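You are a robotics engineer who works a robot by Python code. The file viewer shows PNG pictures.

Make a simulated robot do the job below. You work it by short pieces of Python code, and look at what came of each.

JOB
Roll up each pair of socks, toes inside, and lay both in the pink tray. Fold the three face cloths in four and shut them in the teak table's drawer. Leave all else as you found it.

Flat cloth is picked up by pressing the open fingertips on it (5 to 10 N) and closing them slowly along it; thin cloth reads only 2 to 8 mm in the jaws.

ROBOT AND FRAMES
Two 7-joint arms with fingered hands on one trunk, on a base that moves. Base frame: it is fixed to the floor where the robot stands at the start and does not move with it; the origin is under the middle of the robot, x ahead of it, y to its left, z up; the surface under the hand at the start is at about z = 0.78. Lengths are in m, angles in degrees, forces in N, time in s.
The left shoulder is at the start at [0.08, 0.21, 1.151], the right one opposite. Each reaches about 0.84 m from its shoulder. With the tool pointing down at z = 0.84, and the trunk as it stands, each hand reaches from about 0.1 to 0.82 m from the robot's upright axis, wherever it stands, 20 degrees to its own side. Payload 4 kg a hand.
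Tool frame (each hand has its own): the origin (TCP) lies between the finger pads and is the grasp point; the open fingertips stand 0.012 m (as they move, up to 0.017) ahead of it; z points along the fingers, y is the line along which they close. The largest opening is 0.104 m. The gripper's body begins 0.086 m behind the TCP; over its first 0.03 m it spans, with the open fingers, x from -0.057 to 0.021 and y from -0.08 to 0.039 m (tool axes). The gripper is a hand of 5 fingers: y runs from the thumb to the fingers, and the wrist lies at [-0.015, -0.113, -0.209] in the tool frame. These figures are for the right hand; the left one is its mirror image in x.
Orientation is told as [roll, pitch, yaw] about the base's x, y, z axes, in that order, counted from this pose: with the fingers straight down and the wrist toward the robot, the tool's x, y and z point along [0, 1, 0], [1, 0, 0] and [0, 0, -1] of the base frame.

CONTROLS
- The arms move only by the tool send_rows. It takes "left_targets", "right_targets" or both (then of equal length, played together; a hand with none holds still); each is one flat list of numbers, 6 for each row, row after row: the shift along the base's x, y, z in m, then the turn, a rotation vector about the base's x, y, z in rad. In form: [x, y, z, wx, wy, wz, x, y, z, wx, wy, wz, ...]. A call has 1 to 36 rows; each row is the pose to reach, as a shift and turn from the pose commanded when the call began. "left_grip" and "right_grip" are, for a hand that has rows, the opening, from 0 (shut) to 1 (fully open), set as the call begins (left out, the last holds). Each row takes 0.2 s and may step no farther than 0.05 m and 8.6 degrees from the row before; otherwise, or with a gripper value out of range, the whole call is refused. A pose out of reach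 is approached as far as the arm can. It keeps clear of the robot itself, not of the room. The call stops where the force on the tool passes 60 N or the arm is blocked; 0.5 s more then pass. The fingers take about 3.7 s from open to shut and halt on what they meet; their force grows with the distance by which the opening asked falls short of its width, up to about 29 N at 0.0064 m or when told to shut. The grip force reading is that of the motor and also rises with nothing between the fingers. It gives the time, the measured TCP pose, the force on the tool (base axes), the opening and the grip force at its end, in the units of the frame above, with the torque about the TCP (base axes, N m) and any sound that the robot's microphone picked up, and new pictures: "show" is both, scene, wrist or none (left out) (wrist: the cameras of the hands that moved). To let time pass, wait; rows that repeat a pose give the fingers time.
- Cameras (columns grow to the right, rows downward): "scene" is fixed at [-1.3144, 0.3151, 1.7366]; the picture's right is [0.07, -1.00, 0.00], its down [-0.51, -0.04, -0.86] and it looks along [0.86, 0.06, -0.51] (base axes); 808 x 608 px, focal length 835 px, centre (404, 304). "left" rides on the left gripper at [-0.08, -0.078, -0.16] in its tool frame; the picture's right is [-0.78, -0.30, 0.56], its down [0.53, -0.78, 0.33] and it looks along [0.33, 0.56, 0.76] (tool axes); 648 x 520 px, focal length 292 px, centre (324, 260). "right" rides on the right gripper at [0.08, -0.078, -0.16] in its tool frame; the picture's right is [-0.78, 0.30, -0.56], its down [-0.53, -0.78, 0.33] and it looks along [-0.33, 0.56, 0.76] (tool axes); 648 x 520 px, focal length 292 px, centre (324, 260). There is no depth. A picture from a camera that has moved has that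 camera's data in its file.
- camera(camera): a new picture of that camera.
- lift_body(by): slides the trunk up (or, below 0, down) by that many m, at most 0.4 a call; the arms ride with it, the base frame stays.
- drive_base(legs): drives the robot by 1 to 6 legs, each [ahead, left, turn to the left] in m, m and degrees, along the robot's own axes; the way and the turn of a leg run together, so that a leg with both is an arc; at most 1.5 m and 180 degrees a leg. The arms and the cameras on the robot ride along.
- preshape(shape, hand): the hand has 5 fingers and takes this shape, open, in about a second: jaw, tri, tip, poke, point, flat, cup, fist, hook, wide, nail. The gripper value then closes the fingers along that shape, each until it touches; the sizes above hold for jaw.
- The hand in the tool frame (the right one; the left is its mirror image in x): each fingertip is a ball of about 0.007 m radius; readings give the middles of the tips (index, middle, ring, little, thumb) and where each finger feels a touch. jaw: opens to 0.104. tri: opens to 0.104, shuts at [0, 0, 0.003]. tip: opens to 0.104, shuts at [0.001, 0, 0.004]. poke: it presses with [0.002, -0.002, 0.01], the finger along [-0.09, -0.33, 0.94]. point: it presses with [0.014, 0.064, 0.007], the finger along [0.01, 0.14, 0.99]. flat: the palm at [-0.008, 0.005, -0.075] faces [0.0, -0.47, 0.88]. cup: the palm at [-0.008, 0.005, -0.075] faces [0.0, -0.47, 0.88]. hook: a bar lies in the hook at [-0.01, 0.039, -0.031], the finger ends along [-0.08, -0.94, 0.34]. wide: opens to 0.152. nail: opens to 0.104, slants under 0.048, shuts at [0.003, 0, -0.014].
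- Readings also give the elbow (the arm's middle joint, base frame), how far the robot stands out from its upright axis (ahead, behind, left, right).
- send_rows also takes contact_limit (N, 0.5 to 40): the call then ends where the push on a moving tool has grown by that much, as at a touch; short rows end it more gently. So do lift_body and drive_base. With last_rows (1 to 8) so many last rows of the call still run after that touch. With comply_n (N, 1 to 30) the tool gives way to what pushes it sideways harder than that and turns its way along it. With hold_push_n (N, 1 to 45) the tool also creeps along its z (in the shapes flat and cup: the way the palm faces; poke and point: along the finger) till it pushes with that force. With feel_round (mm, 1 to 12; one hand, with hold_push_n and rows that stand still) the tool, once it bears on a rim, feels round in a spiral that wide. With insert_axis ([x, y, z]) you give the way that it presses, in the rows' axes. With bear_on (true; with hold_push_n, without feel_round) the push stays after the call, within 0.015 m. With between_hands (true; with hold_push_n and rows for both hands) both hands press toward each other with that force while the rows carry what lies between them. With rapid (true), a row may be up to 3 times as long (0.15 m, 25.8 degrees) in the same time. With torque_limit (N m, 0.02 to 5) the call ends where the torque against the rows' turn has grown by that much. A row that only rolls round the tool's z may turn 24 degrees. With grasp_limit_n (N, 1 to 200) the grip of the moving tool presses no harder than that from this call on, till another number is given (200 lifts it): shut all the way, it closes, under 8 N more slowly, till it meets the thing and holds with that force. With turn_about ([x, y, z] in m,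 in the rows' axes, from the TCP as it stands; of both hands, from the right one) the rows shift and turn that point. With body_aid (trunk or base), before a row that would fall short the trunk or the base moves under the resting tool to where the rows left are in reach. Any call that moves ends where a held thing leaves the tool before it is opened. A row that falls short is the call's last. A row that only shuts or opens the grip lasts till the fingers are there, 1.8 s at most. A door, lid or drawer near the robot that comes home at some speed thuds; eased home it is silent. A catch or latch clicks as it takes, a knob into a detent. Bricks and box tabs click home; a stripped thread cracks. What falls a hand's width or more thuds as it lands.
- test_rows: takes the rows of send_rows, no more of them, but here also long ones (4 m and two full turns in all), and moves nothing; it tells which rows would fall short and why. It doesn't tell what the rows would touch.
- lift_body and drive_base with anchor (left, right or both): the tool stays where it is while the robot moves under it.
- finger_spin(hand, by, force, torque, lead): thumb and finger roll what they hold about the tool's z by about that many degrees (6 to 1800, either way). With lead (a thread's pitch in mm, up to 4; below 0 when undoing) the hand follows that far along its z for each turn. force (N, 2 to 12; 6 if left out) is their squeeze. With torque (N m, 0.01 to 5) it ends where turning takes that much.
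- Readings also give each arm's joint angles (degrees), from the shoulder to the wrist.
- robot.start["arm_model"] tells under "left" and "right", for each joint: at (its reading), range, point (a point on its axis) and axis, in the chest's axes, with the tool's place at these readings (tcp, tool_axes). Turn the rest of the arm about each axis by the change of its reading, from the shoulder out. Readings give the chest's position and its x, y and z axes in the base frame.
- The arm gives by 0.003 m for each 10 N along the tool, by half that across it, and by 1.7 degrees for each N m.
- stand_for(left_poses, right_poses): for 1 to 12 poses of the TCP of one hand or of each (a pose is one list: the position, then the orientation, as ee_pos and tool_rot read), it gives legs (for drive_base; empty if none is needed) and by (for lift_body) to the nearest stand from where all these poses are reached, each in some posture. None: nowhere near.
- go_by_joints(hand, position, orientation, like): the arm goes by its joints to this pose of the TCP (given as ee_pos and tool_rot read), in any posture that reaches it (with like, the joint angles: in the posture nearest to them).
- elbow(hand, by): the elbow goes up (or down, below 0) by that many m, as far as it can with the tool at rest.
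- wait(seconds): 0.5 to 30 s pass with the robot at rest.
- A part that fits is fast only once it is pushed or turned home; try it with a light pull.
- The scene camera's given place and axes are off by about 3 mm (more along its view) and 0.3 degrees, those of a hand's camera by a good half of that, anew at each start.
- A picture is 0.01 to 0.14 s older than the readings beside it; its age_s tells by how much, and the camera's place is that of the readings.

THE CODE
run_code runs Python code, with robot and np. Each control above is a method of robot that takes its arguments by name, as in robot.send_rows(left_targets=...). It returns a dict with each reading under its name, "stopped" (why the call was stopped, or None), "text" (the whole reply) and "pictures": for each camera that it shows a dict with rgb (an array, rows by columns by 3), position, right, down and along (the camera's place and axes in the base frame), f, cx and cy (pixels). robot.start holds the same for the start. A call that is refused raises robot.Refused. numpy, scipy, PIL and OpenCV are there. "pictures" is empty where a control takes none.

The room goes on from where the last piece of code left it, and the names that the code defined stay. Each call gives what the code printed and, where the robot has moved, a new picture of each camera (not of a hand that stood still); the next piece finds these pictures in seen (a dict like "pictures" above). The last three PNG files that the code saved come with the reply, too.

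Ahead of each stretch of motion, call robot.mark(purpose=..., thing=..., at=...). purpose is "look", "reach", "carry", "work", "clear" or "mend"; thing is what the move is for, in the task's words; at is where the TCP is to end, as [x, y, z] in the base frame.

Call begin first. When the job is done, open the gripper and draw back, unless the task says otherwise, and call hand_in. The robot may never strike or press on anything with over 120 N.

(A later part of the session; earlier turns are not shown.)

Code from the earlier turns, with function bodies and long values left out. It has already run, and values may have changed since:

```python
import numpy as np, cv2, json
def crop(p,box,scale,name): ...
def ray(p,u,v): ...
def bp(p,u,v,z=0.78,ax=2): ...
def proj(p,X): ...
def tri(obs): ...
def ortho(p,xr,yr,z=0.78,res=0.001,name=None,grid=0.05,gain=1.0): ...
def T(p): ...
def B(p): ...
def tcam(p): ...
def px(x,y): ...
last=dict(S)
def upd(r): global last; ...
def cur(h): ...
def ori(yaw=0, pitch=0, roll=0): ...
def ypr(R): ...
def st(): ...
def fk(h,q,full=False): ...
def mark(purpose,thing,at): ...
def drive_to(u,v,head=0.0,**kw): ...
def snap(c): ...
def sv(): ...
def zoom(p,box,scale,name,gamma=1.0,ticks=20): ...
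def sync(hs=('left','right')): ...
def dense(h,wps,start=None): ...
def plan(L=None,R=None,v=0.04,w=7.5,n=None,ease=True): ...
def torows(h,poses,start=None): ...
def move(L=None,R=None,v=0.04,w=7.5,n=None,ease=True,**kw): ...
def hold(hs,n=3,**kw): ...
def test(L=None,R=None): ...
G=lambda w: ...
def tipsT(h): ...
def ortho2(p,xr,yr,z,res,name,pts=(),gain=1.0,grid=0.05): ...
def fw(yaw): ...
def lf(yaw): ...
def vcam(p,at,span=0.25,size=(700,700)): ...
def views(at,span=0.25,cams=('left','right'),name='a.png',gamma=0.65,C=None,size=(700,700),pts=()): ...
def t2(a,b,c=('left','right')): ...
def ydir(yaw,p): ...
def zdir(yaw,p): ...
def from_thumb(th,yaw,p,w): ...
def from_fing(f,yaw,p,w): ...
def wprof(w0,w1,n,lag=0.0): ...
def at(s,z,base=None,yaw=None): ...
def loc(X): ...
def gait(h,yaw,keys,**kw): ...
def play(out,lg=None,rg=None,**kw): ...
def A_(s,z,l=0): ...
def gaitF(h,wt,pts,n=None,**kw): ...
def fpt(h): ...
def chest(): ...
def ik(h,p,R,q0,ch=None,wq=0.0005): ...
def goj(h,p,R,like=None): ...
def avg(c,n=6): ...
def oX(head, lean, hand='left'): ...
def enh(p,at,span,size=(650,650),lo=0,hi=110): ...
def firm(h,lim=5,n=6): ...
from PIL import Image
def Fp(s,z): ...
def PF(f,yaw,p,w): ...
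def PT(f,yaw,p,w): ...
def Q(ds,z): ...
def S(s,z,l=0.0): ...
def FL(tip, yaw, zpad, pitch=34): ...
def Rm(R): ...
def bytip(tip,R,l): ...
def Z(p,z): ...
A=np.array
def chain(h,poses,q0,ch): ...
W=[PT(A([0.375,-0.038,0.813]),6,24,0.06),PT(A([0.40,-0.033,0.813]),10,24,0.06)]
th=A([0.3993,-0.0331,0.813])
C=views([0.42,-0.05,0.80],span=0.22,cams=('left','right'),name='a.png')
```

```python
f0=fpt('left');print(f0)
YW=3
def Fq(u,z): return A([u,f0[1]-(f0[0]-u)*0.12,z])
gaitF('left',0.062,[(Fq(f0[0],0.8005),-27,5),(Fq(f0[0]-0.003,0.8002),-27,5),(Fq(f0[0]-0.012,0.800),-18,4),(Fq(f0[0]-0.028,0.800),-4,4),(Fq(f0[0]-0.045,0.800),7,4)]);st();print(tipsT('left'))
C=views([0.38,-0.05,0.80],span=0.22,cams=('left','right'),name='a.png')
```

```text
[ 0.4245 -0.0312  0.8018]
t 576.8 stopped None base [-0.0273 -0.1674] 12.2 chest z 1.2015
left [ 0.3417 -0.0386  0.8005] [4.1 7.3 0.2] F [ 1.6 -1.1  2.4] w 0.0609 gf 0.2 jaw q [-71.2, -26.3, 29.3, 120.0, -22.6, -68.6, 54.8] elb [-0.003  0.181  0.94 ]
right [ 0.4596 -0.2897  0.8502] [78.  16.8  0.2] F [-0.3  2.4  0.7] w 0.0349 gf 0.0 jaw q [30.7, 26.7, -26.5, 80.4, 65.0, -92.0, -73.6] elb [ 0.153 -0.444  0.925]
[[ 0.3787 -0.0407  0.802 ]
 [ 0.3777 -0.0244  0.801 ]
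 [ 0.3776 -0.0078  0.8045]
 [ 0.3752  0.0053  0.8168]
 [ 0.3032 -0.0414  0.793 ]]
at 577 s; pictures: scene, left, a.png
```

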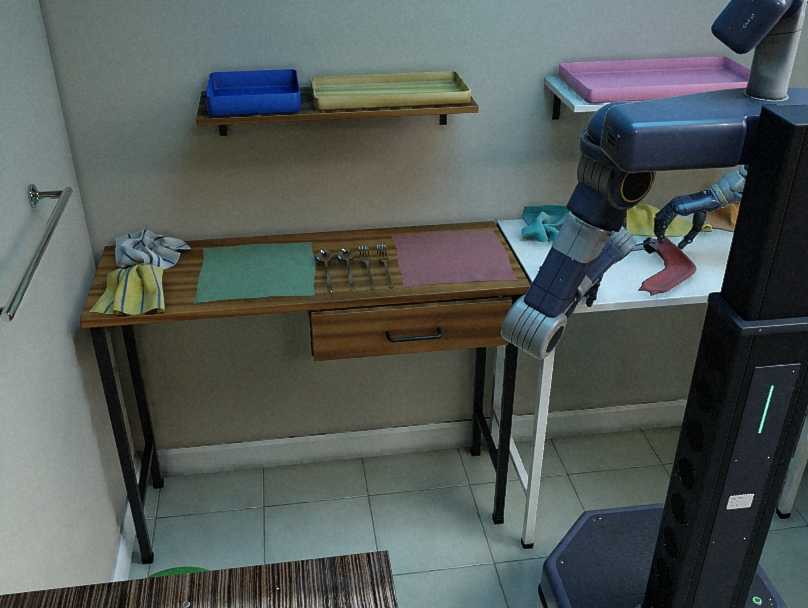

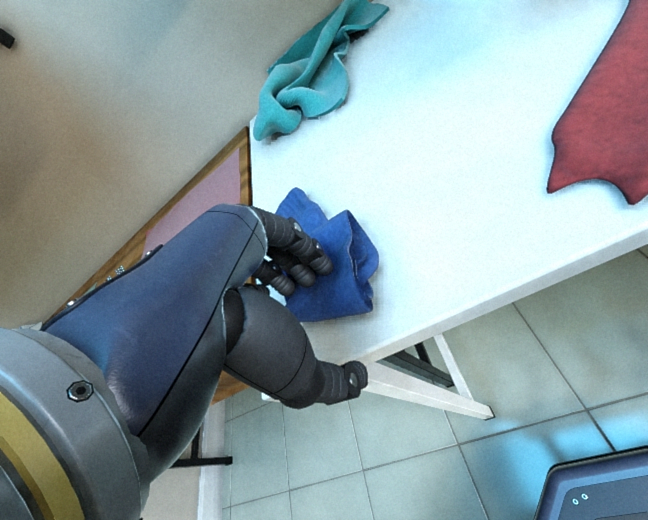

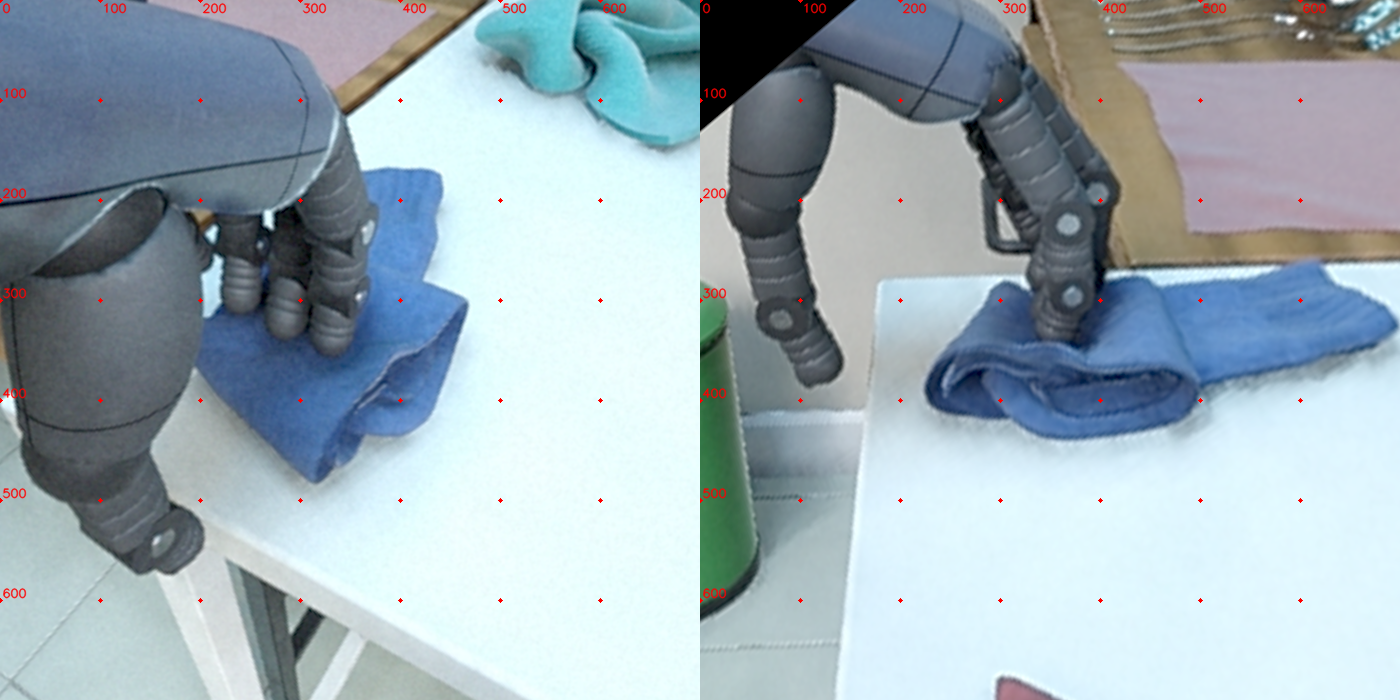

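```python
YW=2
W=[PF(Fq(0.36,0.800),3,22,0.061),PF(Fq(0.338,0.7998),2,40,0.061),PF(Fq(0.322,0.7995),2,50,0.061)]
test(L=W)
move(L=W,v=0.012,w=7)
gaitF('left',0.0,[(Fq(0.321,0.7995),51,2),(Fq(0.32,0.8),52,2),(Fq(0.319,0.8015),53,2),(Fq(0.318,0.8035),54,2)]);firm('left');st();print(tipsT('left'))
C=views([0.35,-0.05,0.80],span=0.22,cams=('left','right'),name='a.png')
```

```text
every row is in reach
left fingertips at the last pose, as now bent (base frame): [[0.325, 0.021, 0.799], [0.321, 0.037, 0.799], [0.315, 0.054, 0.801], [0.303, 0.065, 0.809], [0.275, 0.014, 0.741]]
left grip 10.7 0.0 [[-0.0063, 0.0071, 0.0053], [0.012, 0.0062, 0.0053], [0.027, -0.0001, 0.0], [0.0428, 0.002, -0.0115], [0.0006, -0.0148, 0.0046]]
t 582.1 stopped None base [-0.0273 -0.1674] 12.2 chest z 1.2014
left [ 0.3108 -0.0441  0.8   ] [ 2.4 53.7 -0.4] F [-2.5 -1.7  0.8] w 0.0 gf 10.7 jaw q [-71.5, -34.5, -1.7, 94.5, -99.2, -77.8, 121.2] elb [-0.005  0.221  0.966]
right [ 0.4597 -0.2899  0.8501] [78.  16.8  0.2] F [-0.4  2.3  0.5] w 0.0349 gf 0.0 jaw q [30.7, 26.7, -26.5, 80.3, 65.0, -92.0, -73.5] elb [ 0.153 -0.444  0.925]
[[ 0.3195 -0.05    0.8026]
 [ 0.3183 -0.0318  0.8018]
 [ 0.3097 -0.0171  0.7998]
 [ 0.3012 -0.0016  0.8082]
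 [ 0.3057 -0.0437  0.7853]]
at 582 s; pictures: scene, left, a.png
```

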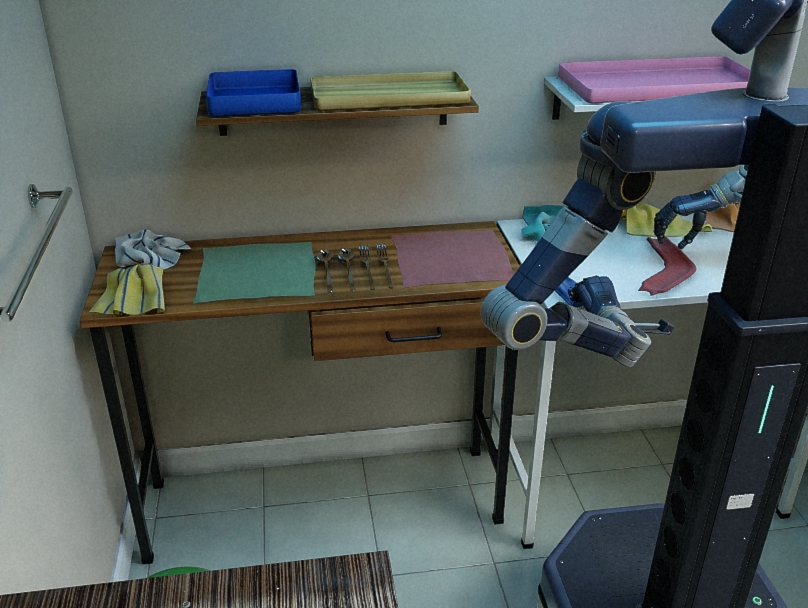

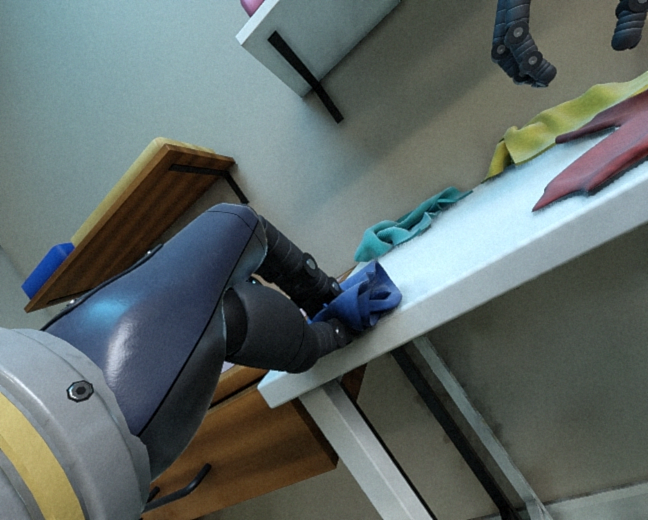

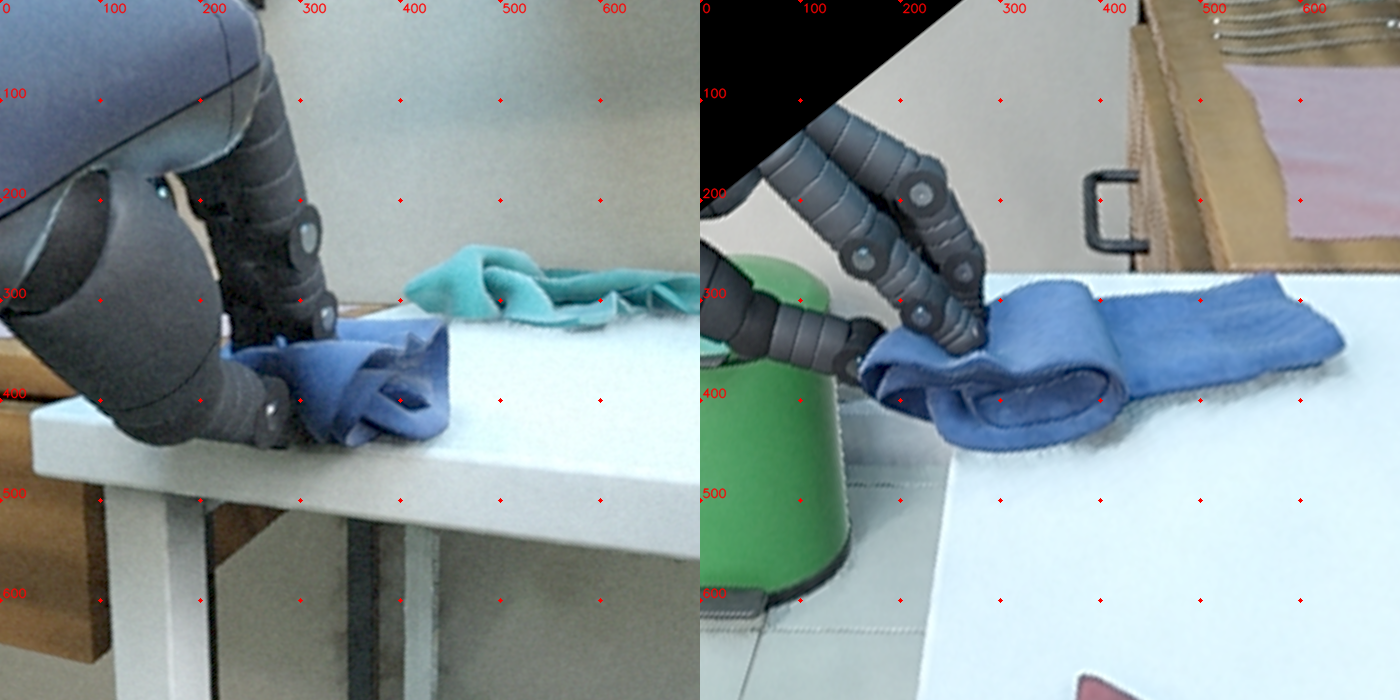

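```python
W=[(A([0.311,-0.044,0.815]),ori(3,40)),(A([0.320,-0.043,0.833]),ori(4,16)),(A([0.335,-0.042,0.848]),ori(5,-2))]
test(L=W)
mark('carry','blue socks',[0.63,-0.2,1.2])
move(L=W,v=0.012,w=7);st();print(last['left_fingertips'])
C=views([0.36,-0.05,0.815],span=0.22,cams=('left','right'),name='a.png')
```

```text
every row is in reach
left fingertips at the last pose, as now bent (base frame): [[0.345, 0.026, 0.843], [0.34, 0.044, 0.842], [0.328, 0.058, 0.848], [0.325, 0.073, 0.86], [0.325, 0.027, 0.844]]
t 585.2 stopped None base [-0.0273 -0.1674] 12.2 chest z 1.2014
left [ 0.3352 -0.0425  0.8482] [ 4.8 -2.1 -0.1] F [ 0.1 -1.  -1.8] w 0.0 gf 12.2 jaw q [-61.9, -11.5, 33.0, 126.3, -13.3, -87.4, 32.9] elb [0.009 0.106 0.911]
right [ 0.4597 -0.29    0.8501] [78.  16.8  0.2] F [-0.4  2.2  0.5] w 0.0349 gf 0.0 jaw q [30.7, 26.6, -26.5, 80.5, 65.0, -92.0, -73.5] elb [ 0.153 -0.444  0.925]
[[-0.0076, 0.0062, 0.0048], [0.0119, 0.005, 0.0039], [0.027, -0.0001, 0.0], [0.043, 0.0011, -0.0112], [0.0, -0.0127, 0.0036]]
at 585 s; pictures: scene, left, a.png
```

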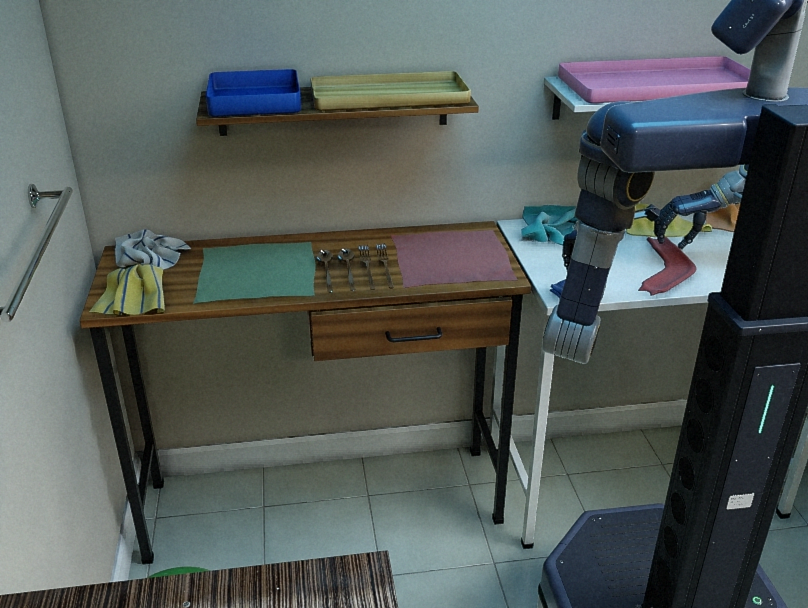

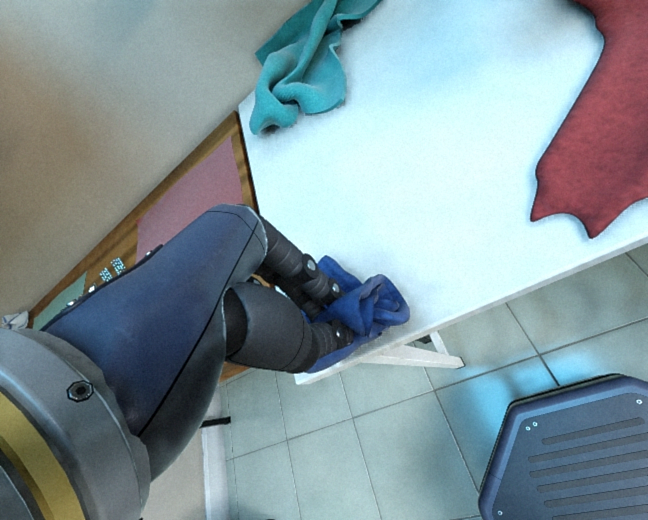

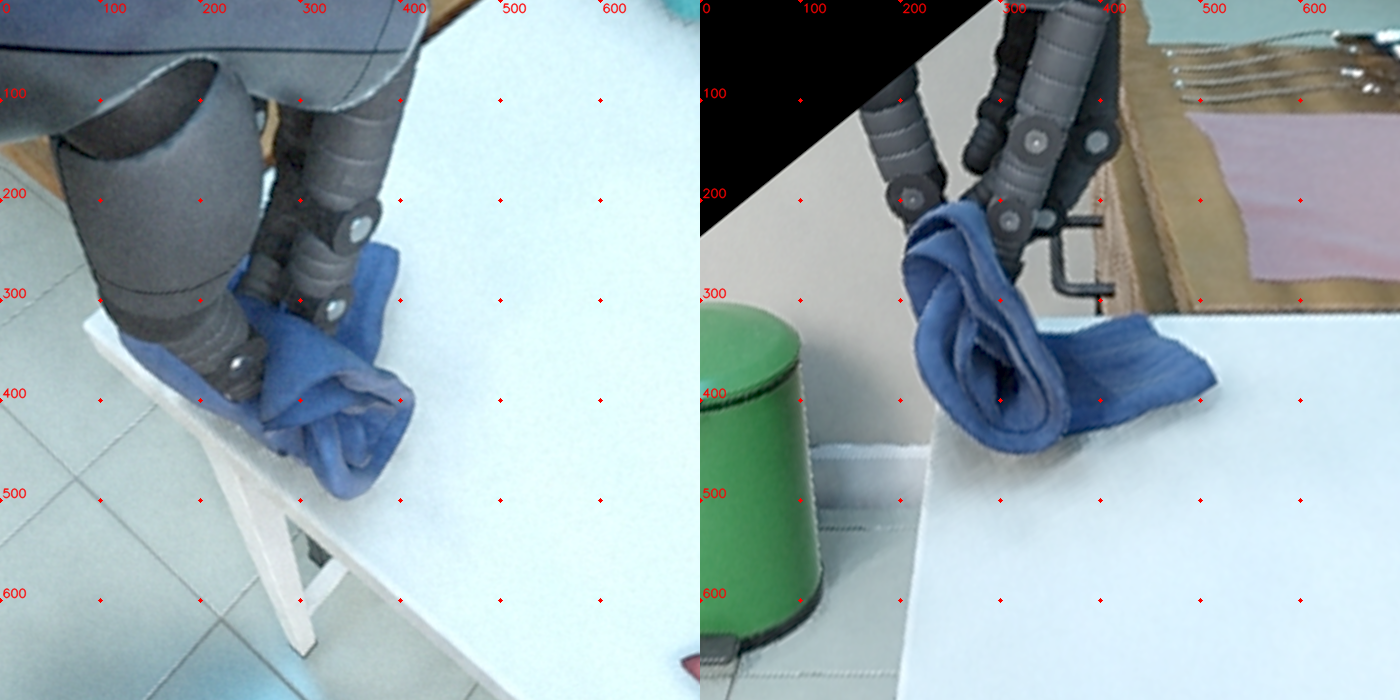

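```python
W=[(A([0.347,-0.041,0.885]),ori(3,0))]
move(L=W,v=0.012,w=7);st();print(last['left_fingertips'])
C=views([0.36,-0.05,0.85],span=0.22,cams=('left','right'),name='a.png')
```

```text
t 586.6 stopped None base [-0.0273 -0.1674] 12.2 chest z 1.2014
left [ 0.3474 -0.0404  0.8853] [ 2.9 -0.2  0. ] F [ 0.1 -1.1 -2.2] w 0.0 gf 11.9 jaw q [-60.3, -4.5, 36.0, 129.5, -13.8, -92.4, 23.3] elb [0.025 0.072 0.904]
right [ 0.4598 -0.2901  0.85  ] [78.  16.8  0.2] F [-0.5  2.3  0.5] w 0.0349 gf 0.0 jaw q [30.7, 26.6, -26.5, 80.4, 65.0, -92.0, -73.5] elb [ 0.153 -0.444  0.925]
[[-0.0076, 0.0062, 0.0048], [0.0119, 0.005, 0.0039], [0.027, -0.0001, 0.0], [0.043, 0.0011, -0.0112], [-0.0007, -0.014, 0.0046]]
at 587 s; pictures: scene, left, a.png
```

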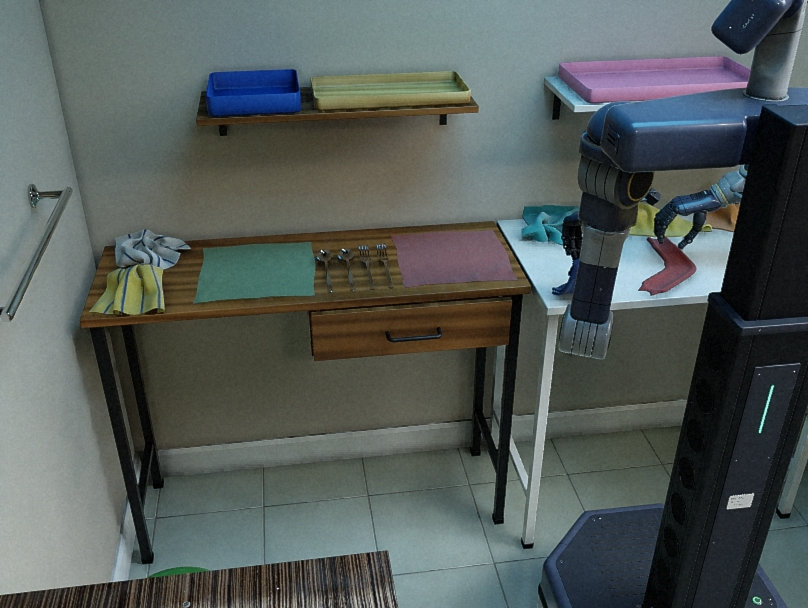

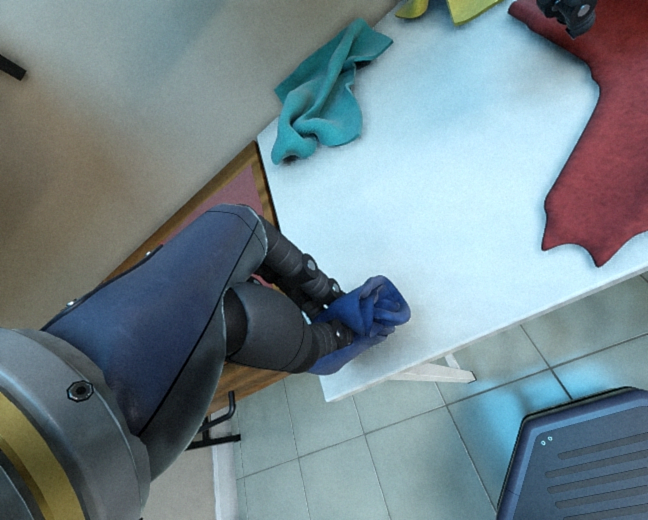

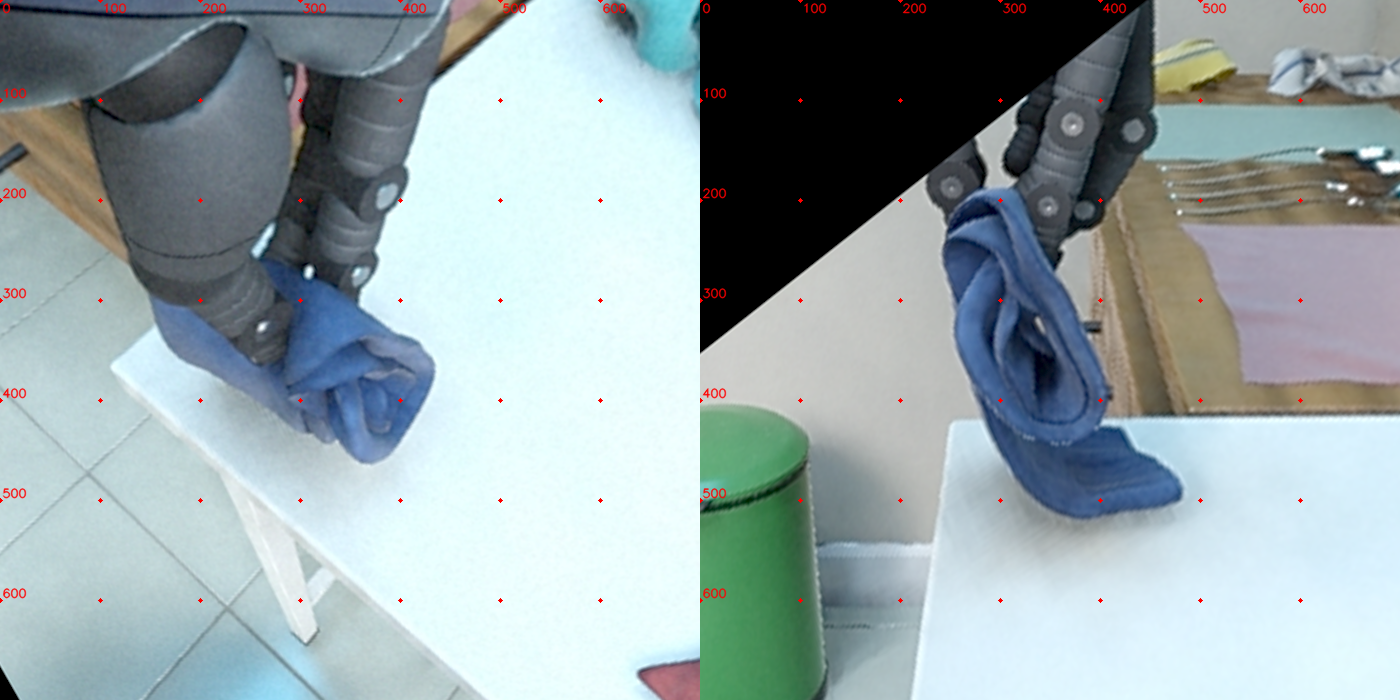

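```python
WL=[(A([0.36,-0.04,0.95]),ori(-8,0)),(A([0.41,-0.03,1.06]),ori(-35,0))]
WR=[(A([0.43,-0.27,0.91]),ori(75,17)),(A([0.393,-0.24,1.01]),ori(70,17))]
test(L=WL,R=WR)
mark('carry','blue socks',[0.68,-0.24,1.31])
move(L=WL,R=WR,v=0.03);st()
print(last['text'])
```

```text
every row is in reach
left fingertips at the last pose, as now bent (base frame): [[0.41, 0.049, 1.055], [0.417, 0.067, 1.055], [0.418, 0.085, 1.06], [0.425, 0.098, 1.072], [0.395, 0.063, 1.056]]
right fingertips at the last pose, as now bent (base frame): [[0.432, -0.124, 1.013], [0.449, -0.128, 1.013], [0.466, -0.13, 1.017], [0.48, -0.133, 1.029], [0.432, -0.174, 0.999]]
t 589.2 stopped None base [-0.0273 -0.1674] 12.2 chest z 1.2015
left [ 0.4101 -0.0301  1.0607] [-35.   -0.1  -0. ] F [ 0.9 -0.8 -1.3] w 0.0 gf 12.2 jaw q [-52.7, 79.3, 65.7, 117.5, -50.0, -115.4, -79.1] elb [ 0.218 -0.2    1.138]
right [ 0.3924 -0.2406  1.01  ] [70.  17.   0.1] F [-0.5  4.2 -2.2] w 0.0349 gf 0.1 jaw q [26.4, 30.7, -24.9, 114.0, 64.7, -100.9, -33.7] elb [ 0.175 -0.445  0.934]
clock: 589.2
left_ee_pos: [0.407, 0.0587, 1.0607]
left_tool_rot: [0.0, 0.1, -22.6]
left_wrist_force: [1.1, -0.6, -1.3]
left_moment: [0.15, 0.04, -0.04]
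left_width: 0.0
left_grasp_force: 12.2
left_shape: jaw
left_fingertips: [[-0.0076, 0.0062, 0.0048], [0.0119, 0.0042, 0.0048], [0.027, -0.0001, 0.0], [0.043, 0.0011, -0.0112], [-0.0023, -0.0134, 0.0048]]
left_joint angles: [-52.7, 79.3, 65.7, 117.5, -50.0, -115.4, -79.1]
left_elbow: [0.256, -0.149, 1.138]
right_ee_pos: [0.4349, -0.1507, 1.01]
right_tool_rot: [0.1, -17.0, 82.4]
right_wrist_force: [-1.4, 4.0, -2.2]
right_moment: [-0.15, -0.13, -0.23]
right_width: 0.0349
right_grasp_force: 0.1
right_shape: jaw
right_fingertips: [[0.0059, 0.0243, 0.004], [-0.0107, 0.0235, 0.0041], [-0.0283, 0.0247, -0.0013], [-0.0421, 0.0274, -0.0113], [0.0001, -0.026, 0.0034]]
right_joint angles: [26.4, 30.7, -24.9, 114.0, 64.7, -100.9, -33.7]
right_elbow: [0.266, -0.397, 0.934]
left joints allow a turn about the tool's z of: [30.0, -170.0]
right joints allow a turn about the tool's z of: [80.0, -170.0]
trunk travel left (down, up): [-0.577, 0.263]
robot x, y, heading: [0.0093, -0.1694, 12.2]
stands out: [0.49, 0.27, 0.3, 0.34]
chest position: [0.0142, -0.1681, 1.2015]
chest axes: [[0.9763, 0.2166, -0.0023], [-0.2166, 0.9763, 0.0006], [0.0024, -0.0001, 1.0]]
at 590 s; pictures: scene, right, left
```

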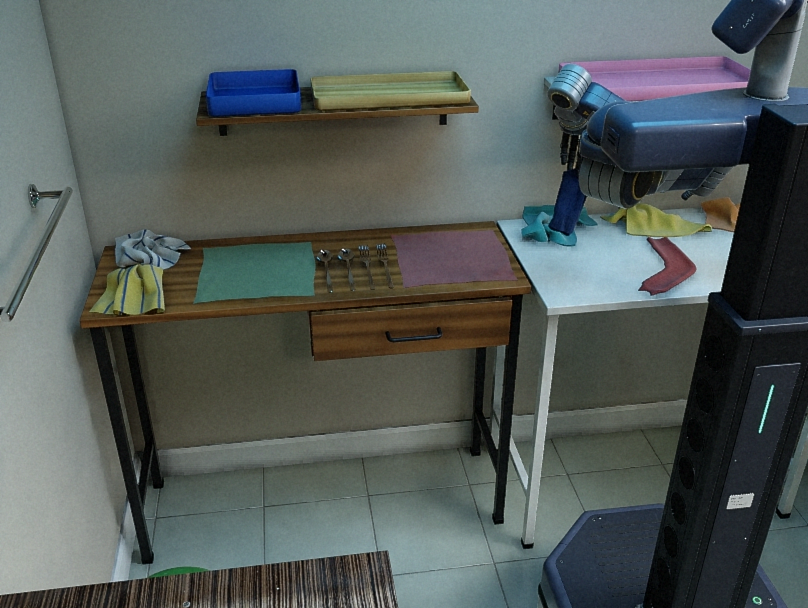

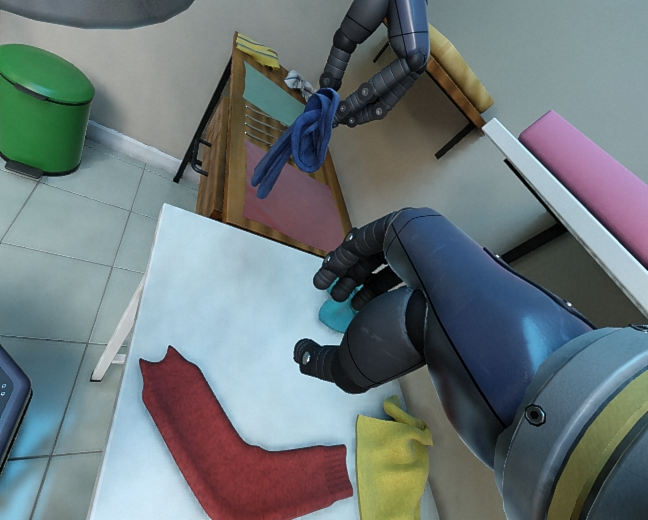

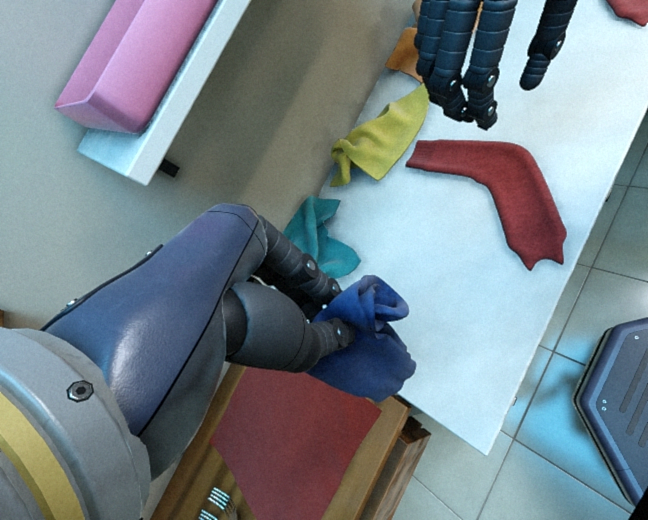

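```python
upd(robot.lift_body(by=0.26));sync()
r=drive_to(0.06,-0.33);sync();st()
C={c:snap(c) for c in ('left','right')}
Image.fromarray(np.hstack([C['left']['rgb'],C['right']['rgb']])).save('a.png')
```

```text
t 596.6 stopped None base [ 0.0672 -0.3296] 12.6 chest z 1.4617
left [ 0.5009 -0.1958  1.3198] [-34.9  -0.1   0. ] F [-0.3 -0.4 -2.3] w 0.0 gf 11.6 jaw q [-52.8, 79.0, 65.7, 117.6, -49.7, -115.4, -78.9] elb [ 0.307 -0.363  1.396]
right [ 0.4834 -0.4063  1.2691] [70.  17.1  0.2] F [-2.3  3.1 -0.8] w 0.0349 gf 0.1 jaw q [26.8, 30.6, -25.3, 114.0, 64.9, -100.7, -33.8] elb [ 0.263 -0.609  1.194]
at 598 s; pictures: scene, right, left, a.png
```

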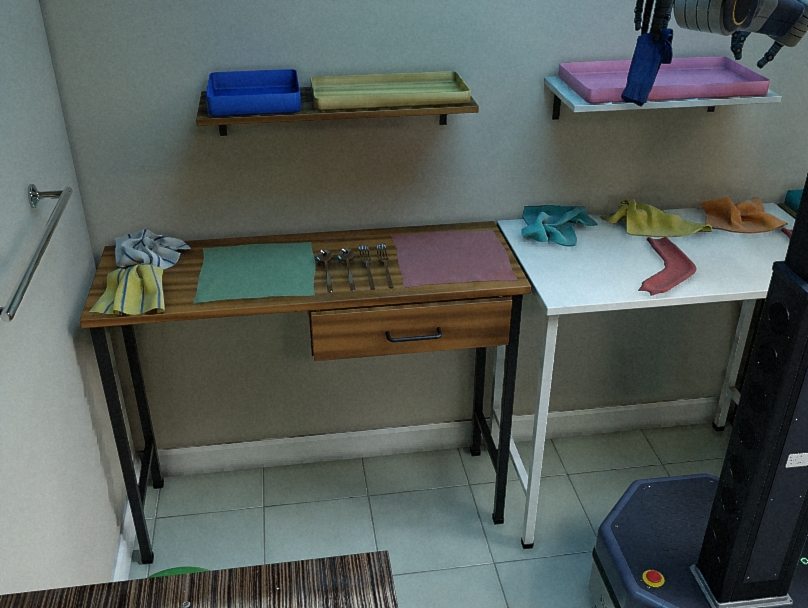

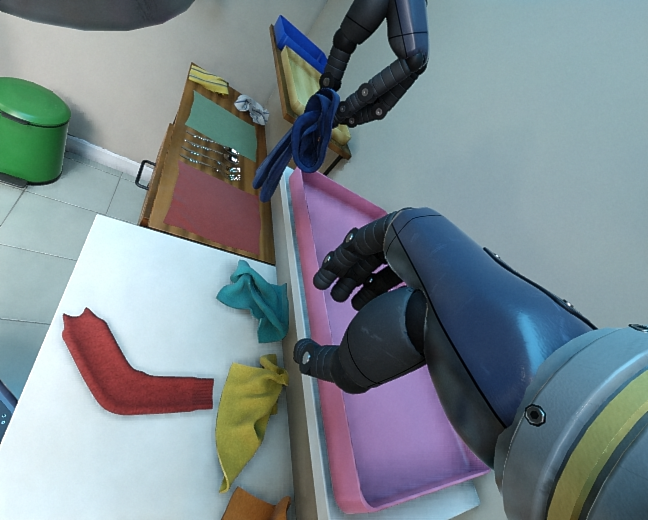

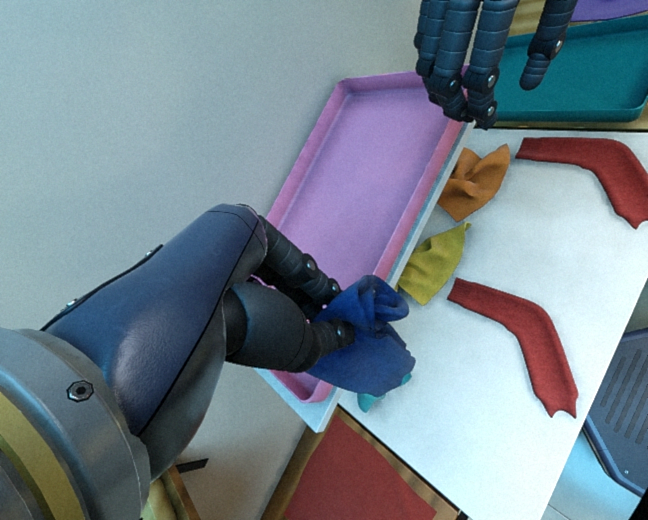

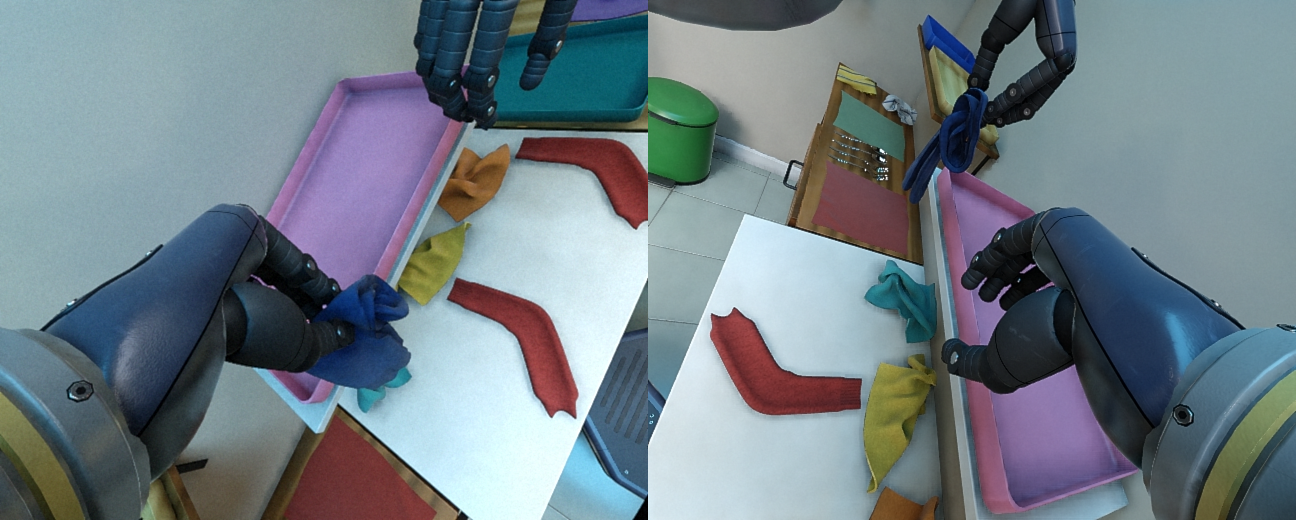

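```python
Chi={c:avg(c,4) for c in ('left','right','scene')}
C=Chi
for q in [(0.66,-0.22,1.17),(0.66,-0.22,1.22),(0.68,-0.26,1.17),(0.64,-0.18,1.17),(0.62,-0.16,1.17)]: print(q,proj(C['right'],A(q)),proj(C['scene'],A(q)))
# tray corners
print(tri([(C['left'],343,80),(C['scene'],727,57)]))
print(tri([(C['right'],296,170),(C['scene'],590,82),(C['left'],316,400)]))
views([0.5,-0.19,1.25],span=0.25,cams=('right','scene'),name='a.png',C=C)
ortho2(C['left'],(0.5,0.85),(-0.6,0.0),1.162,0.0007,'b.png');
ortho2(C['left'],(0.28,0.82),(-0.8,0.08),0.785,0.0008,'c.png');
```

```text
(0.66, -0.22, 1.17) [351.2187 256.3683] [629.3312  83.6336]
(0.66, -0.22, 1.22) [373.9127 237.6276] [632.2779  62.4364]
(0.68, -0.26, 1.17) [366.0526 280.5236] [642.1767  80.6035]
(0.64, -0.18, 1.17) [337.1635 233.4813] [616.1992  86.7312]
(0.62, -0.16, 1.17) [325.7248 220.2916] [611.0329  89.542 ]
(array([ 0.7909, -0.5248,  1.1876]), [np.float64(0.0026860284690119925), np.float64(0.002686028469011964)])
(array([ 0.5575, -0.0897,  1.1959]), [np.float64(0.009154202540279984), np.float64(0.012978952400279329), np.float64(0.005706710275153115)])
at 598 s; pictures: a.png, b.png, c.png
```

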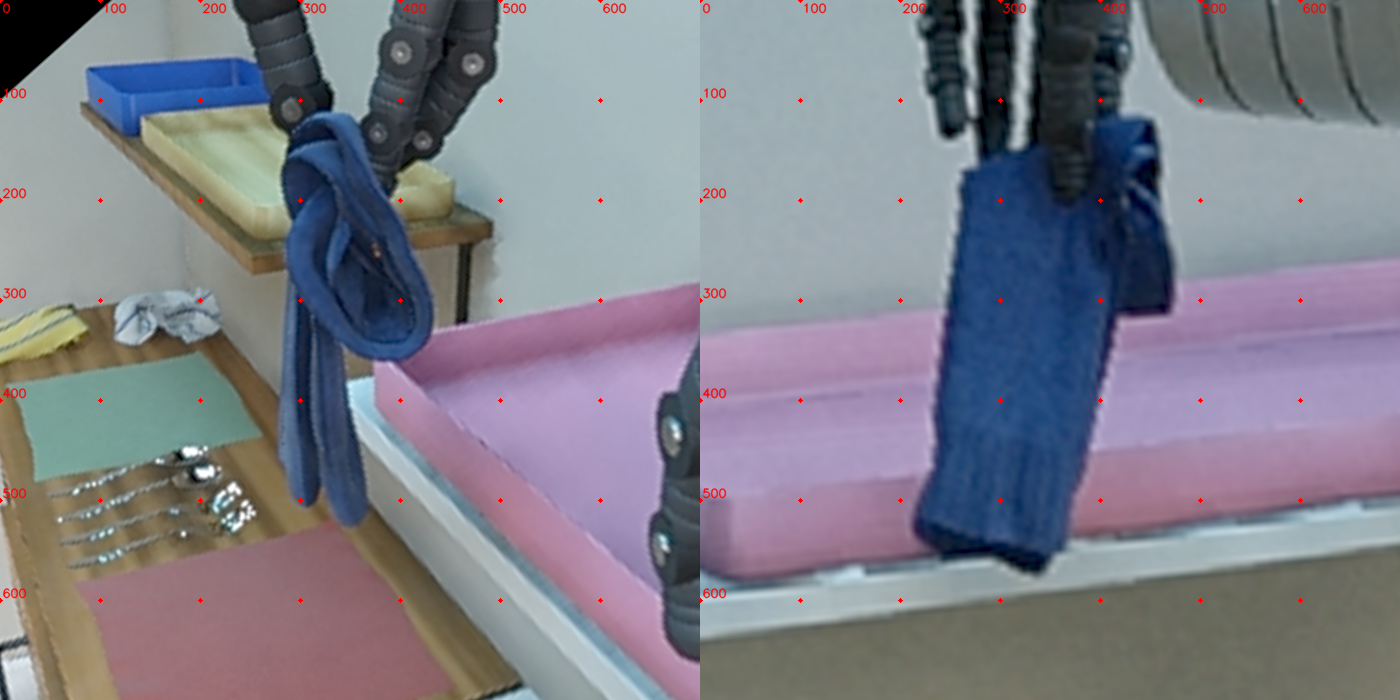

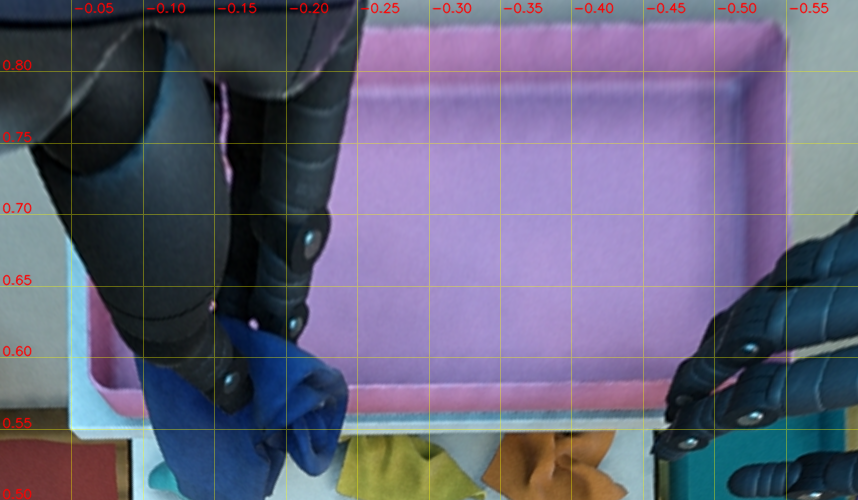

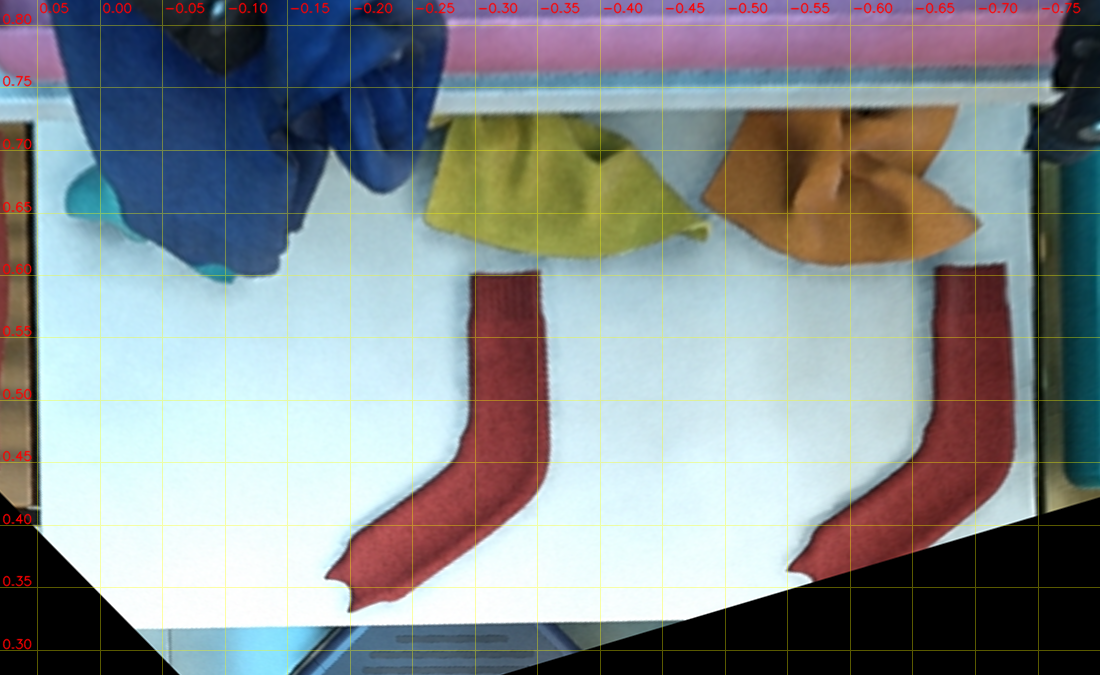

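```python
ZF=1.162
YW=-75;p0=A([0.648,-0.225,ZF])
WL=[(A([0.53,-0.21,1.345]),ori(-45,0)),(A([0.61,-0.265,1.35]),ori(-65,0)),(S(0.088,1.33),ori(YW,0)),(S(0.085,1.30),ori(YW,0)),(S(0.05,1.275),ori(YW,-2)),(S(0.015,1.245),ori(YW,-6))]
WR=[(A([0.47,-0.43,1.28]),ori(48,17))]
test(L=WL,R=[WR[0]]*len(WL))
test(L=WL+[(S(-0.008,ZF+0.058),ori(YW,-20)),(S(0.018,ZF+0.05),ori(YW,-38)),(S(0.046,ZF+0.038),ori(YW,-48))])
```

```text
every row is in reach
left fingertips at the last pose, as now bent (base frame): [[0.681, -0.1, 1.24], [0.698, -0.089, 1.24], [0.711, -0.079, 1.245], [0.725, -0.074, 1.257], [0.678, -0.081, 1.243]]
right fingertips at the last pose, as now bent (base frame): [[0.556, -0.292, 1.284], [0.571, -0.301, 1.283], [0.585, -0.31, 1.288], [0.597, -0.318, 1.3], [0.537, -0.338, 1.27]]
every row is in reach
left fingertips at the last pose, as now bent (base frame): [[0.693, -0.123, 1.192], [0.71, -0.113, 1.194], [0.725, -0.106, 1.2], [0.743, -0.108, 1.208], [0.693, -0.11, 1.207]]
at 598 s; pictures: scene
```

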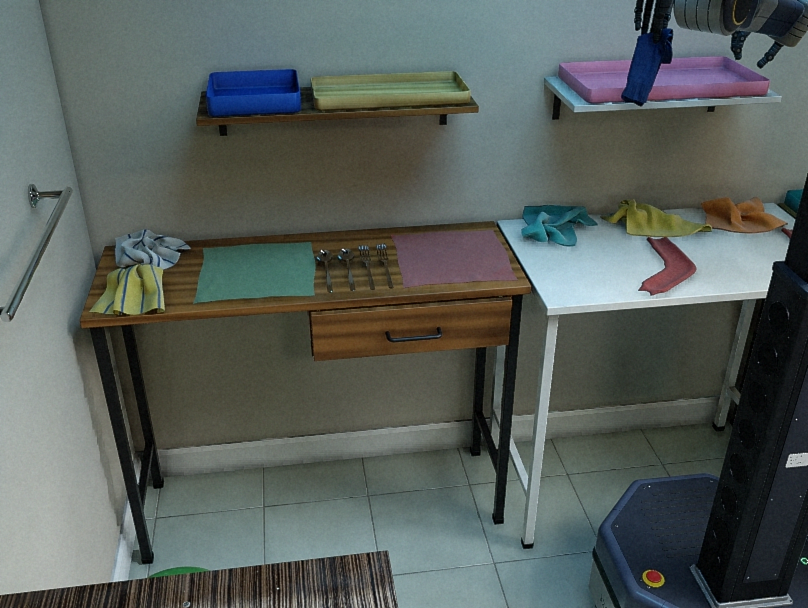

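```python
mark('carry','blue socks',S(0.046,ZF+0.038))
move(L=WL[:4],R=WR,v=0.022)
move(L=WL[4:],v=0.015);st()
C=views(S(0.04,1.2),span=0.25,cams=('left','right','scene'),name='a.png',size=(600,600))
```

```text
t 604.8 stopped None base [ 0.067  -0.3295] 12.6 chest z 1.4614
left [ 0.6498 -0.2363  1.2455] [-74.8  -5.9  -0. ] F [-0.2 -2.2  0.3] w 0.0 gf 12.0 jaw q [-33.9, 89.8, 88.4, 62.0, -58.4, -97.7, -100.6] elb [ 0.382 -0.303  1.46 ]
right [ 0.4685 -0.4275  1.2806] [48.3 16.9  0. ] F [-0.4  2.9 -0.4] w 0.0349 gf 0.0 jaw q [28.8, 24.0, -25.1, 129.4, 49.1, -100.3, -17.8] elb [ 0.233 -0.598  1.18 ]
at 605 s; pictures: scene, right, left, a.png
```

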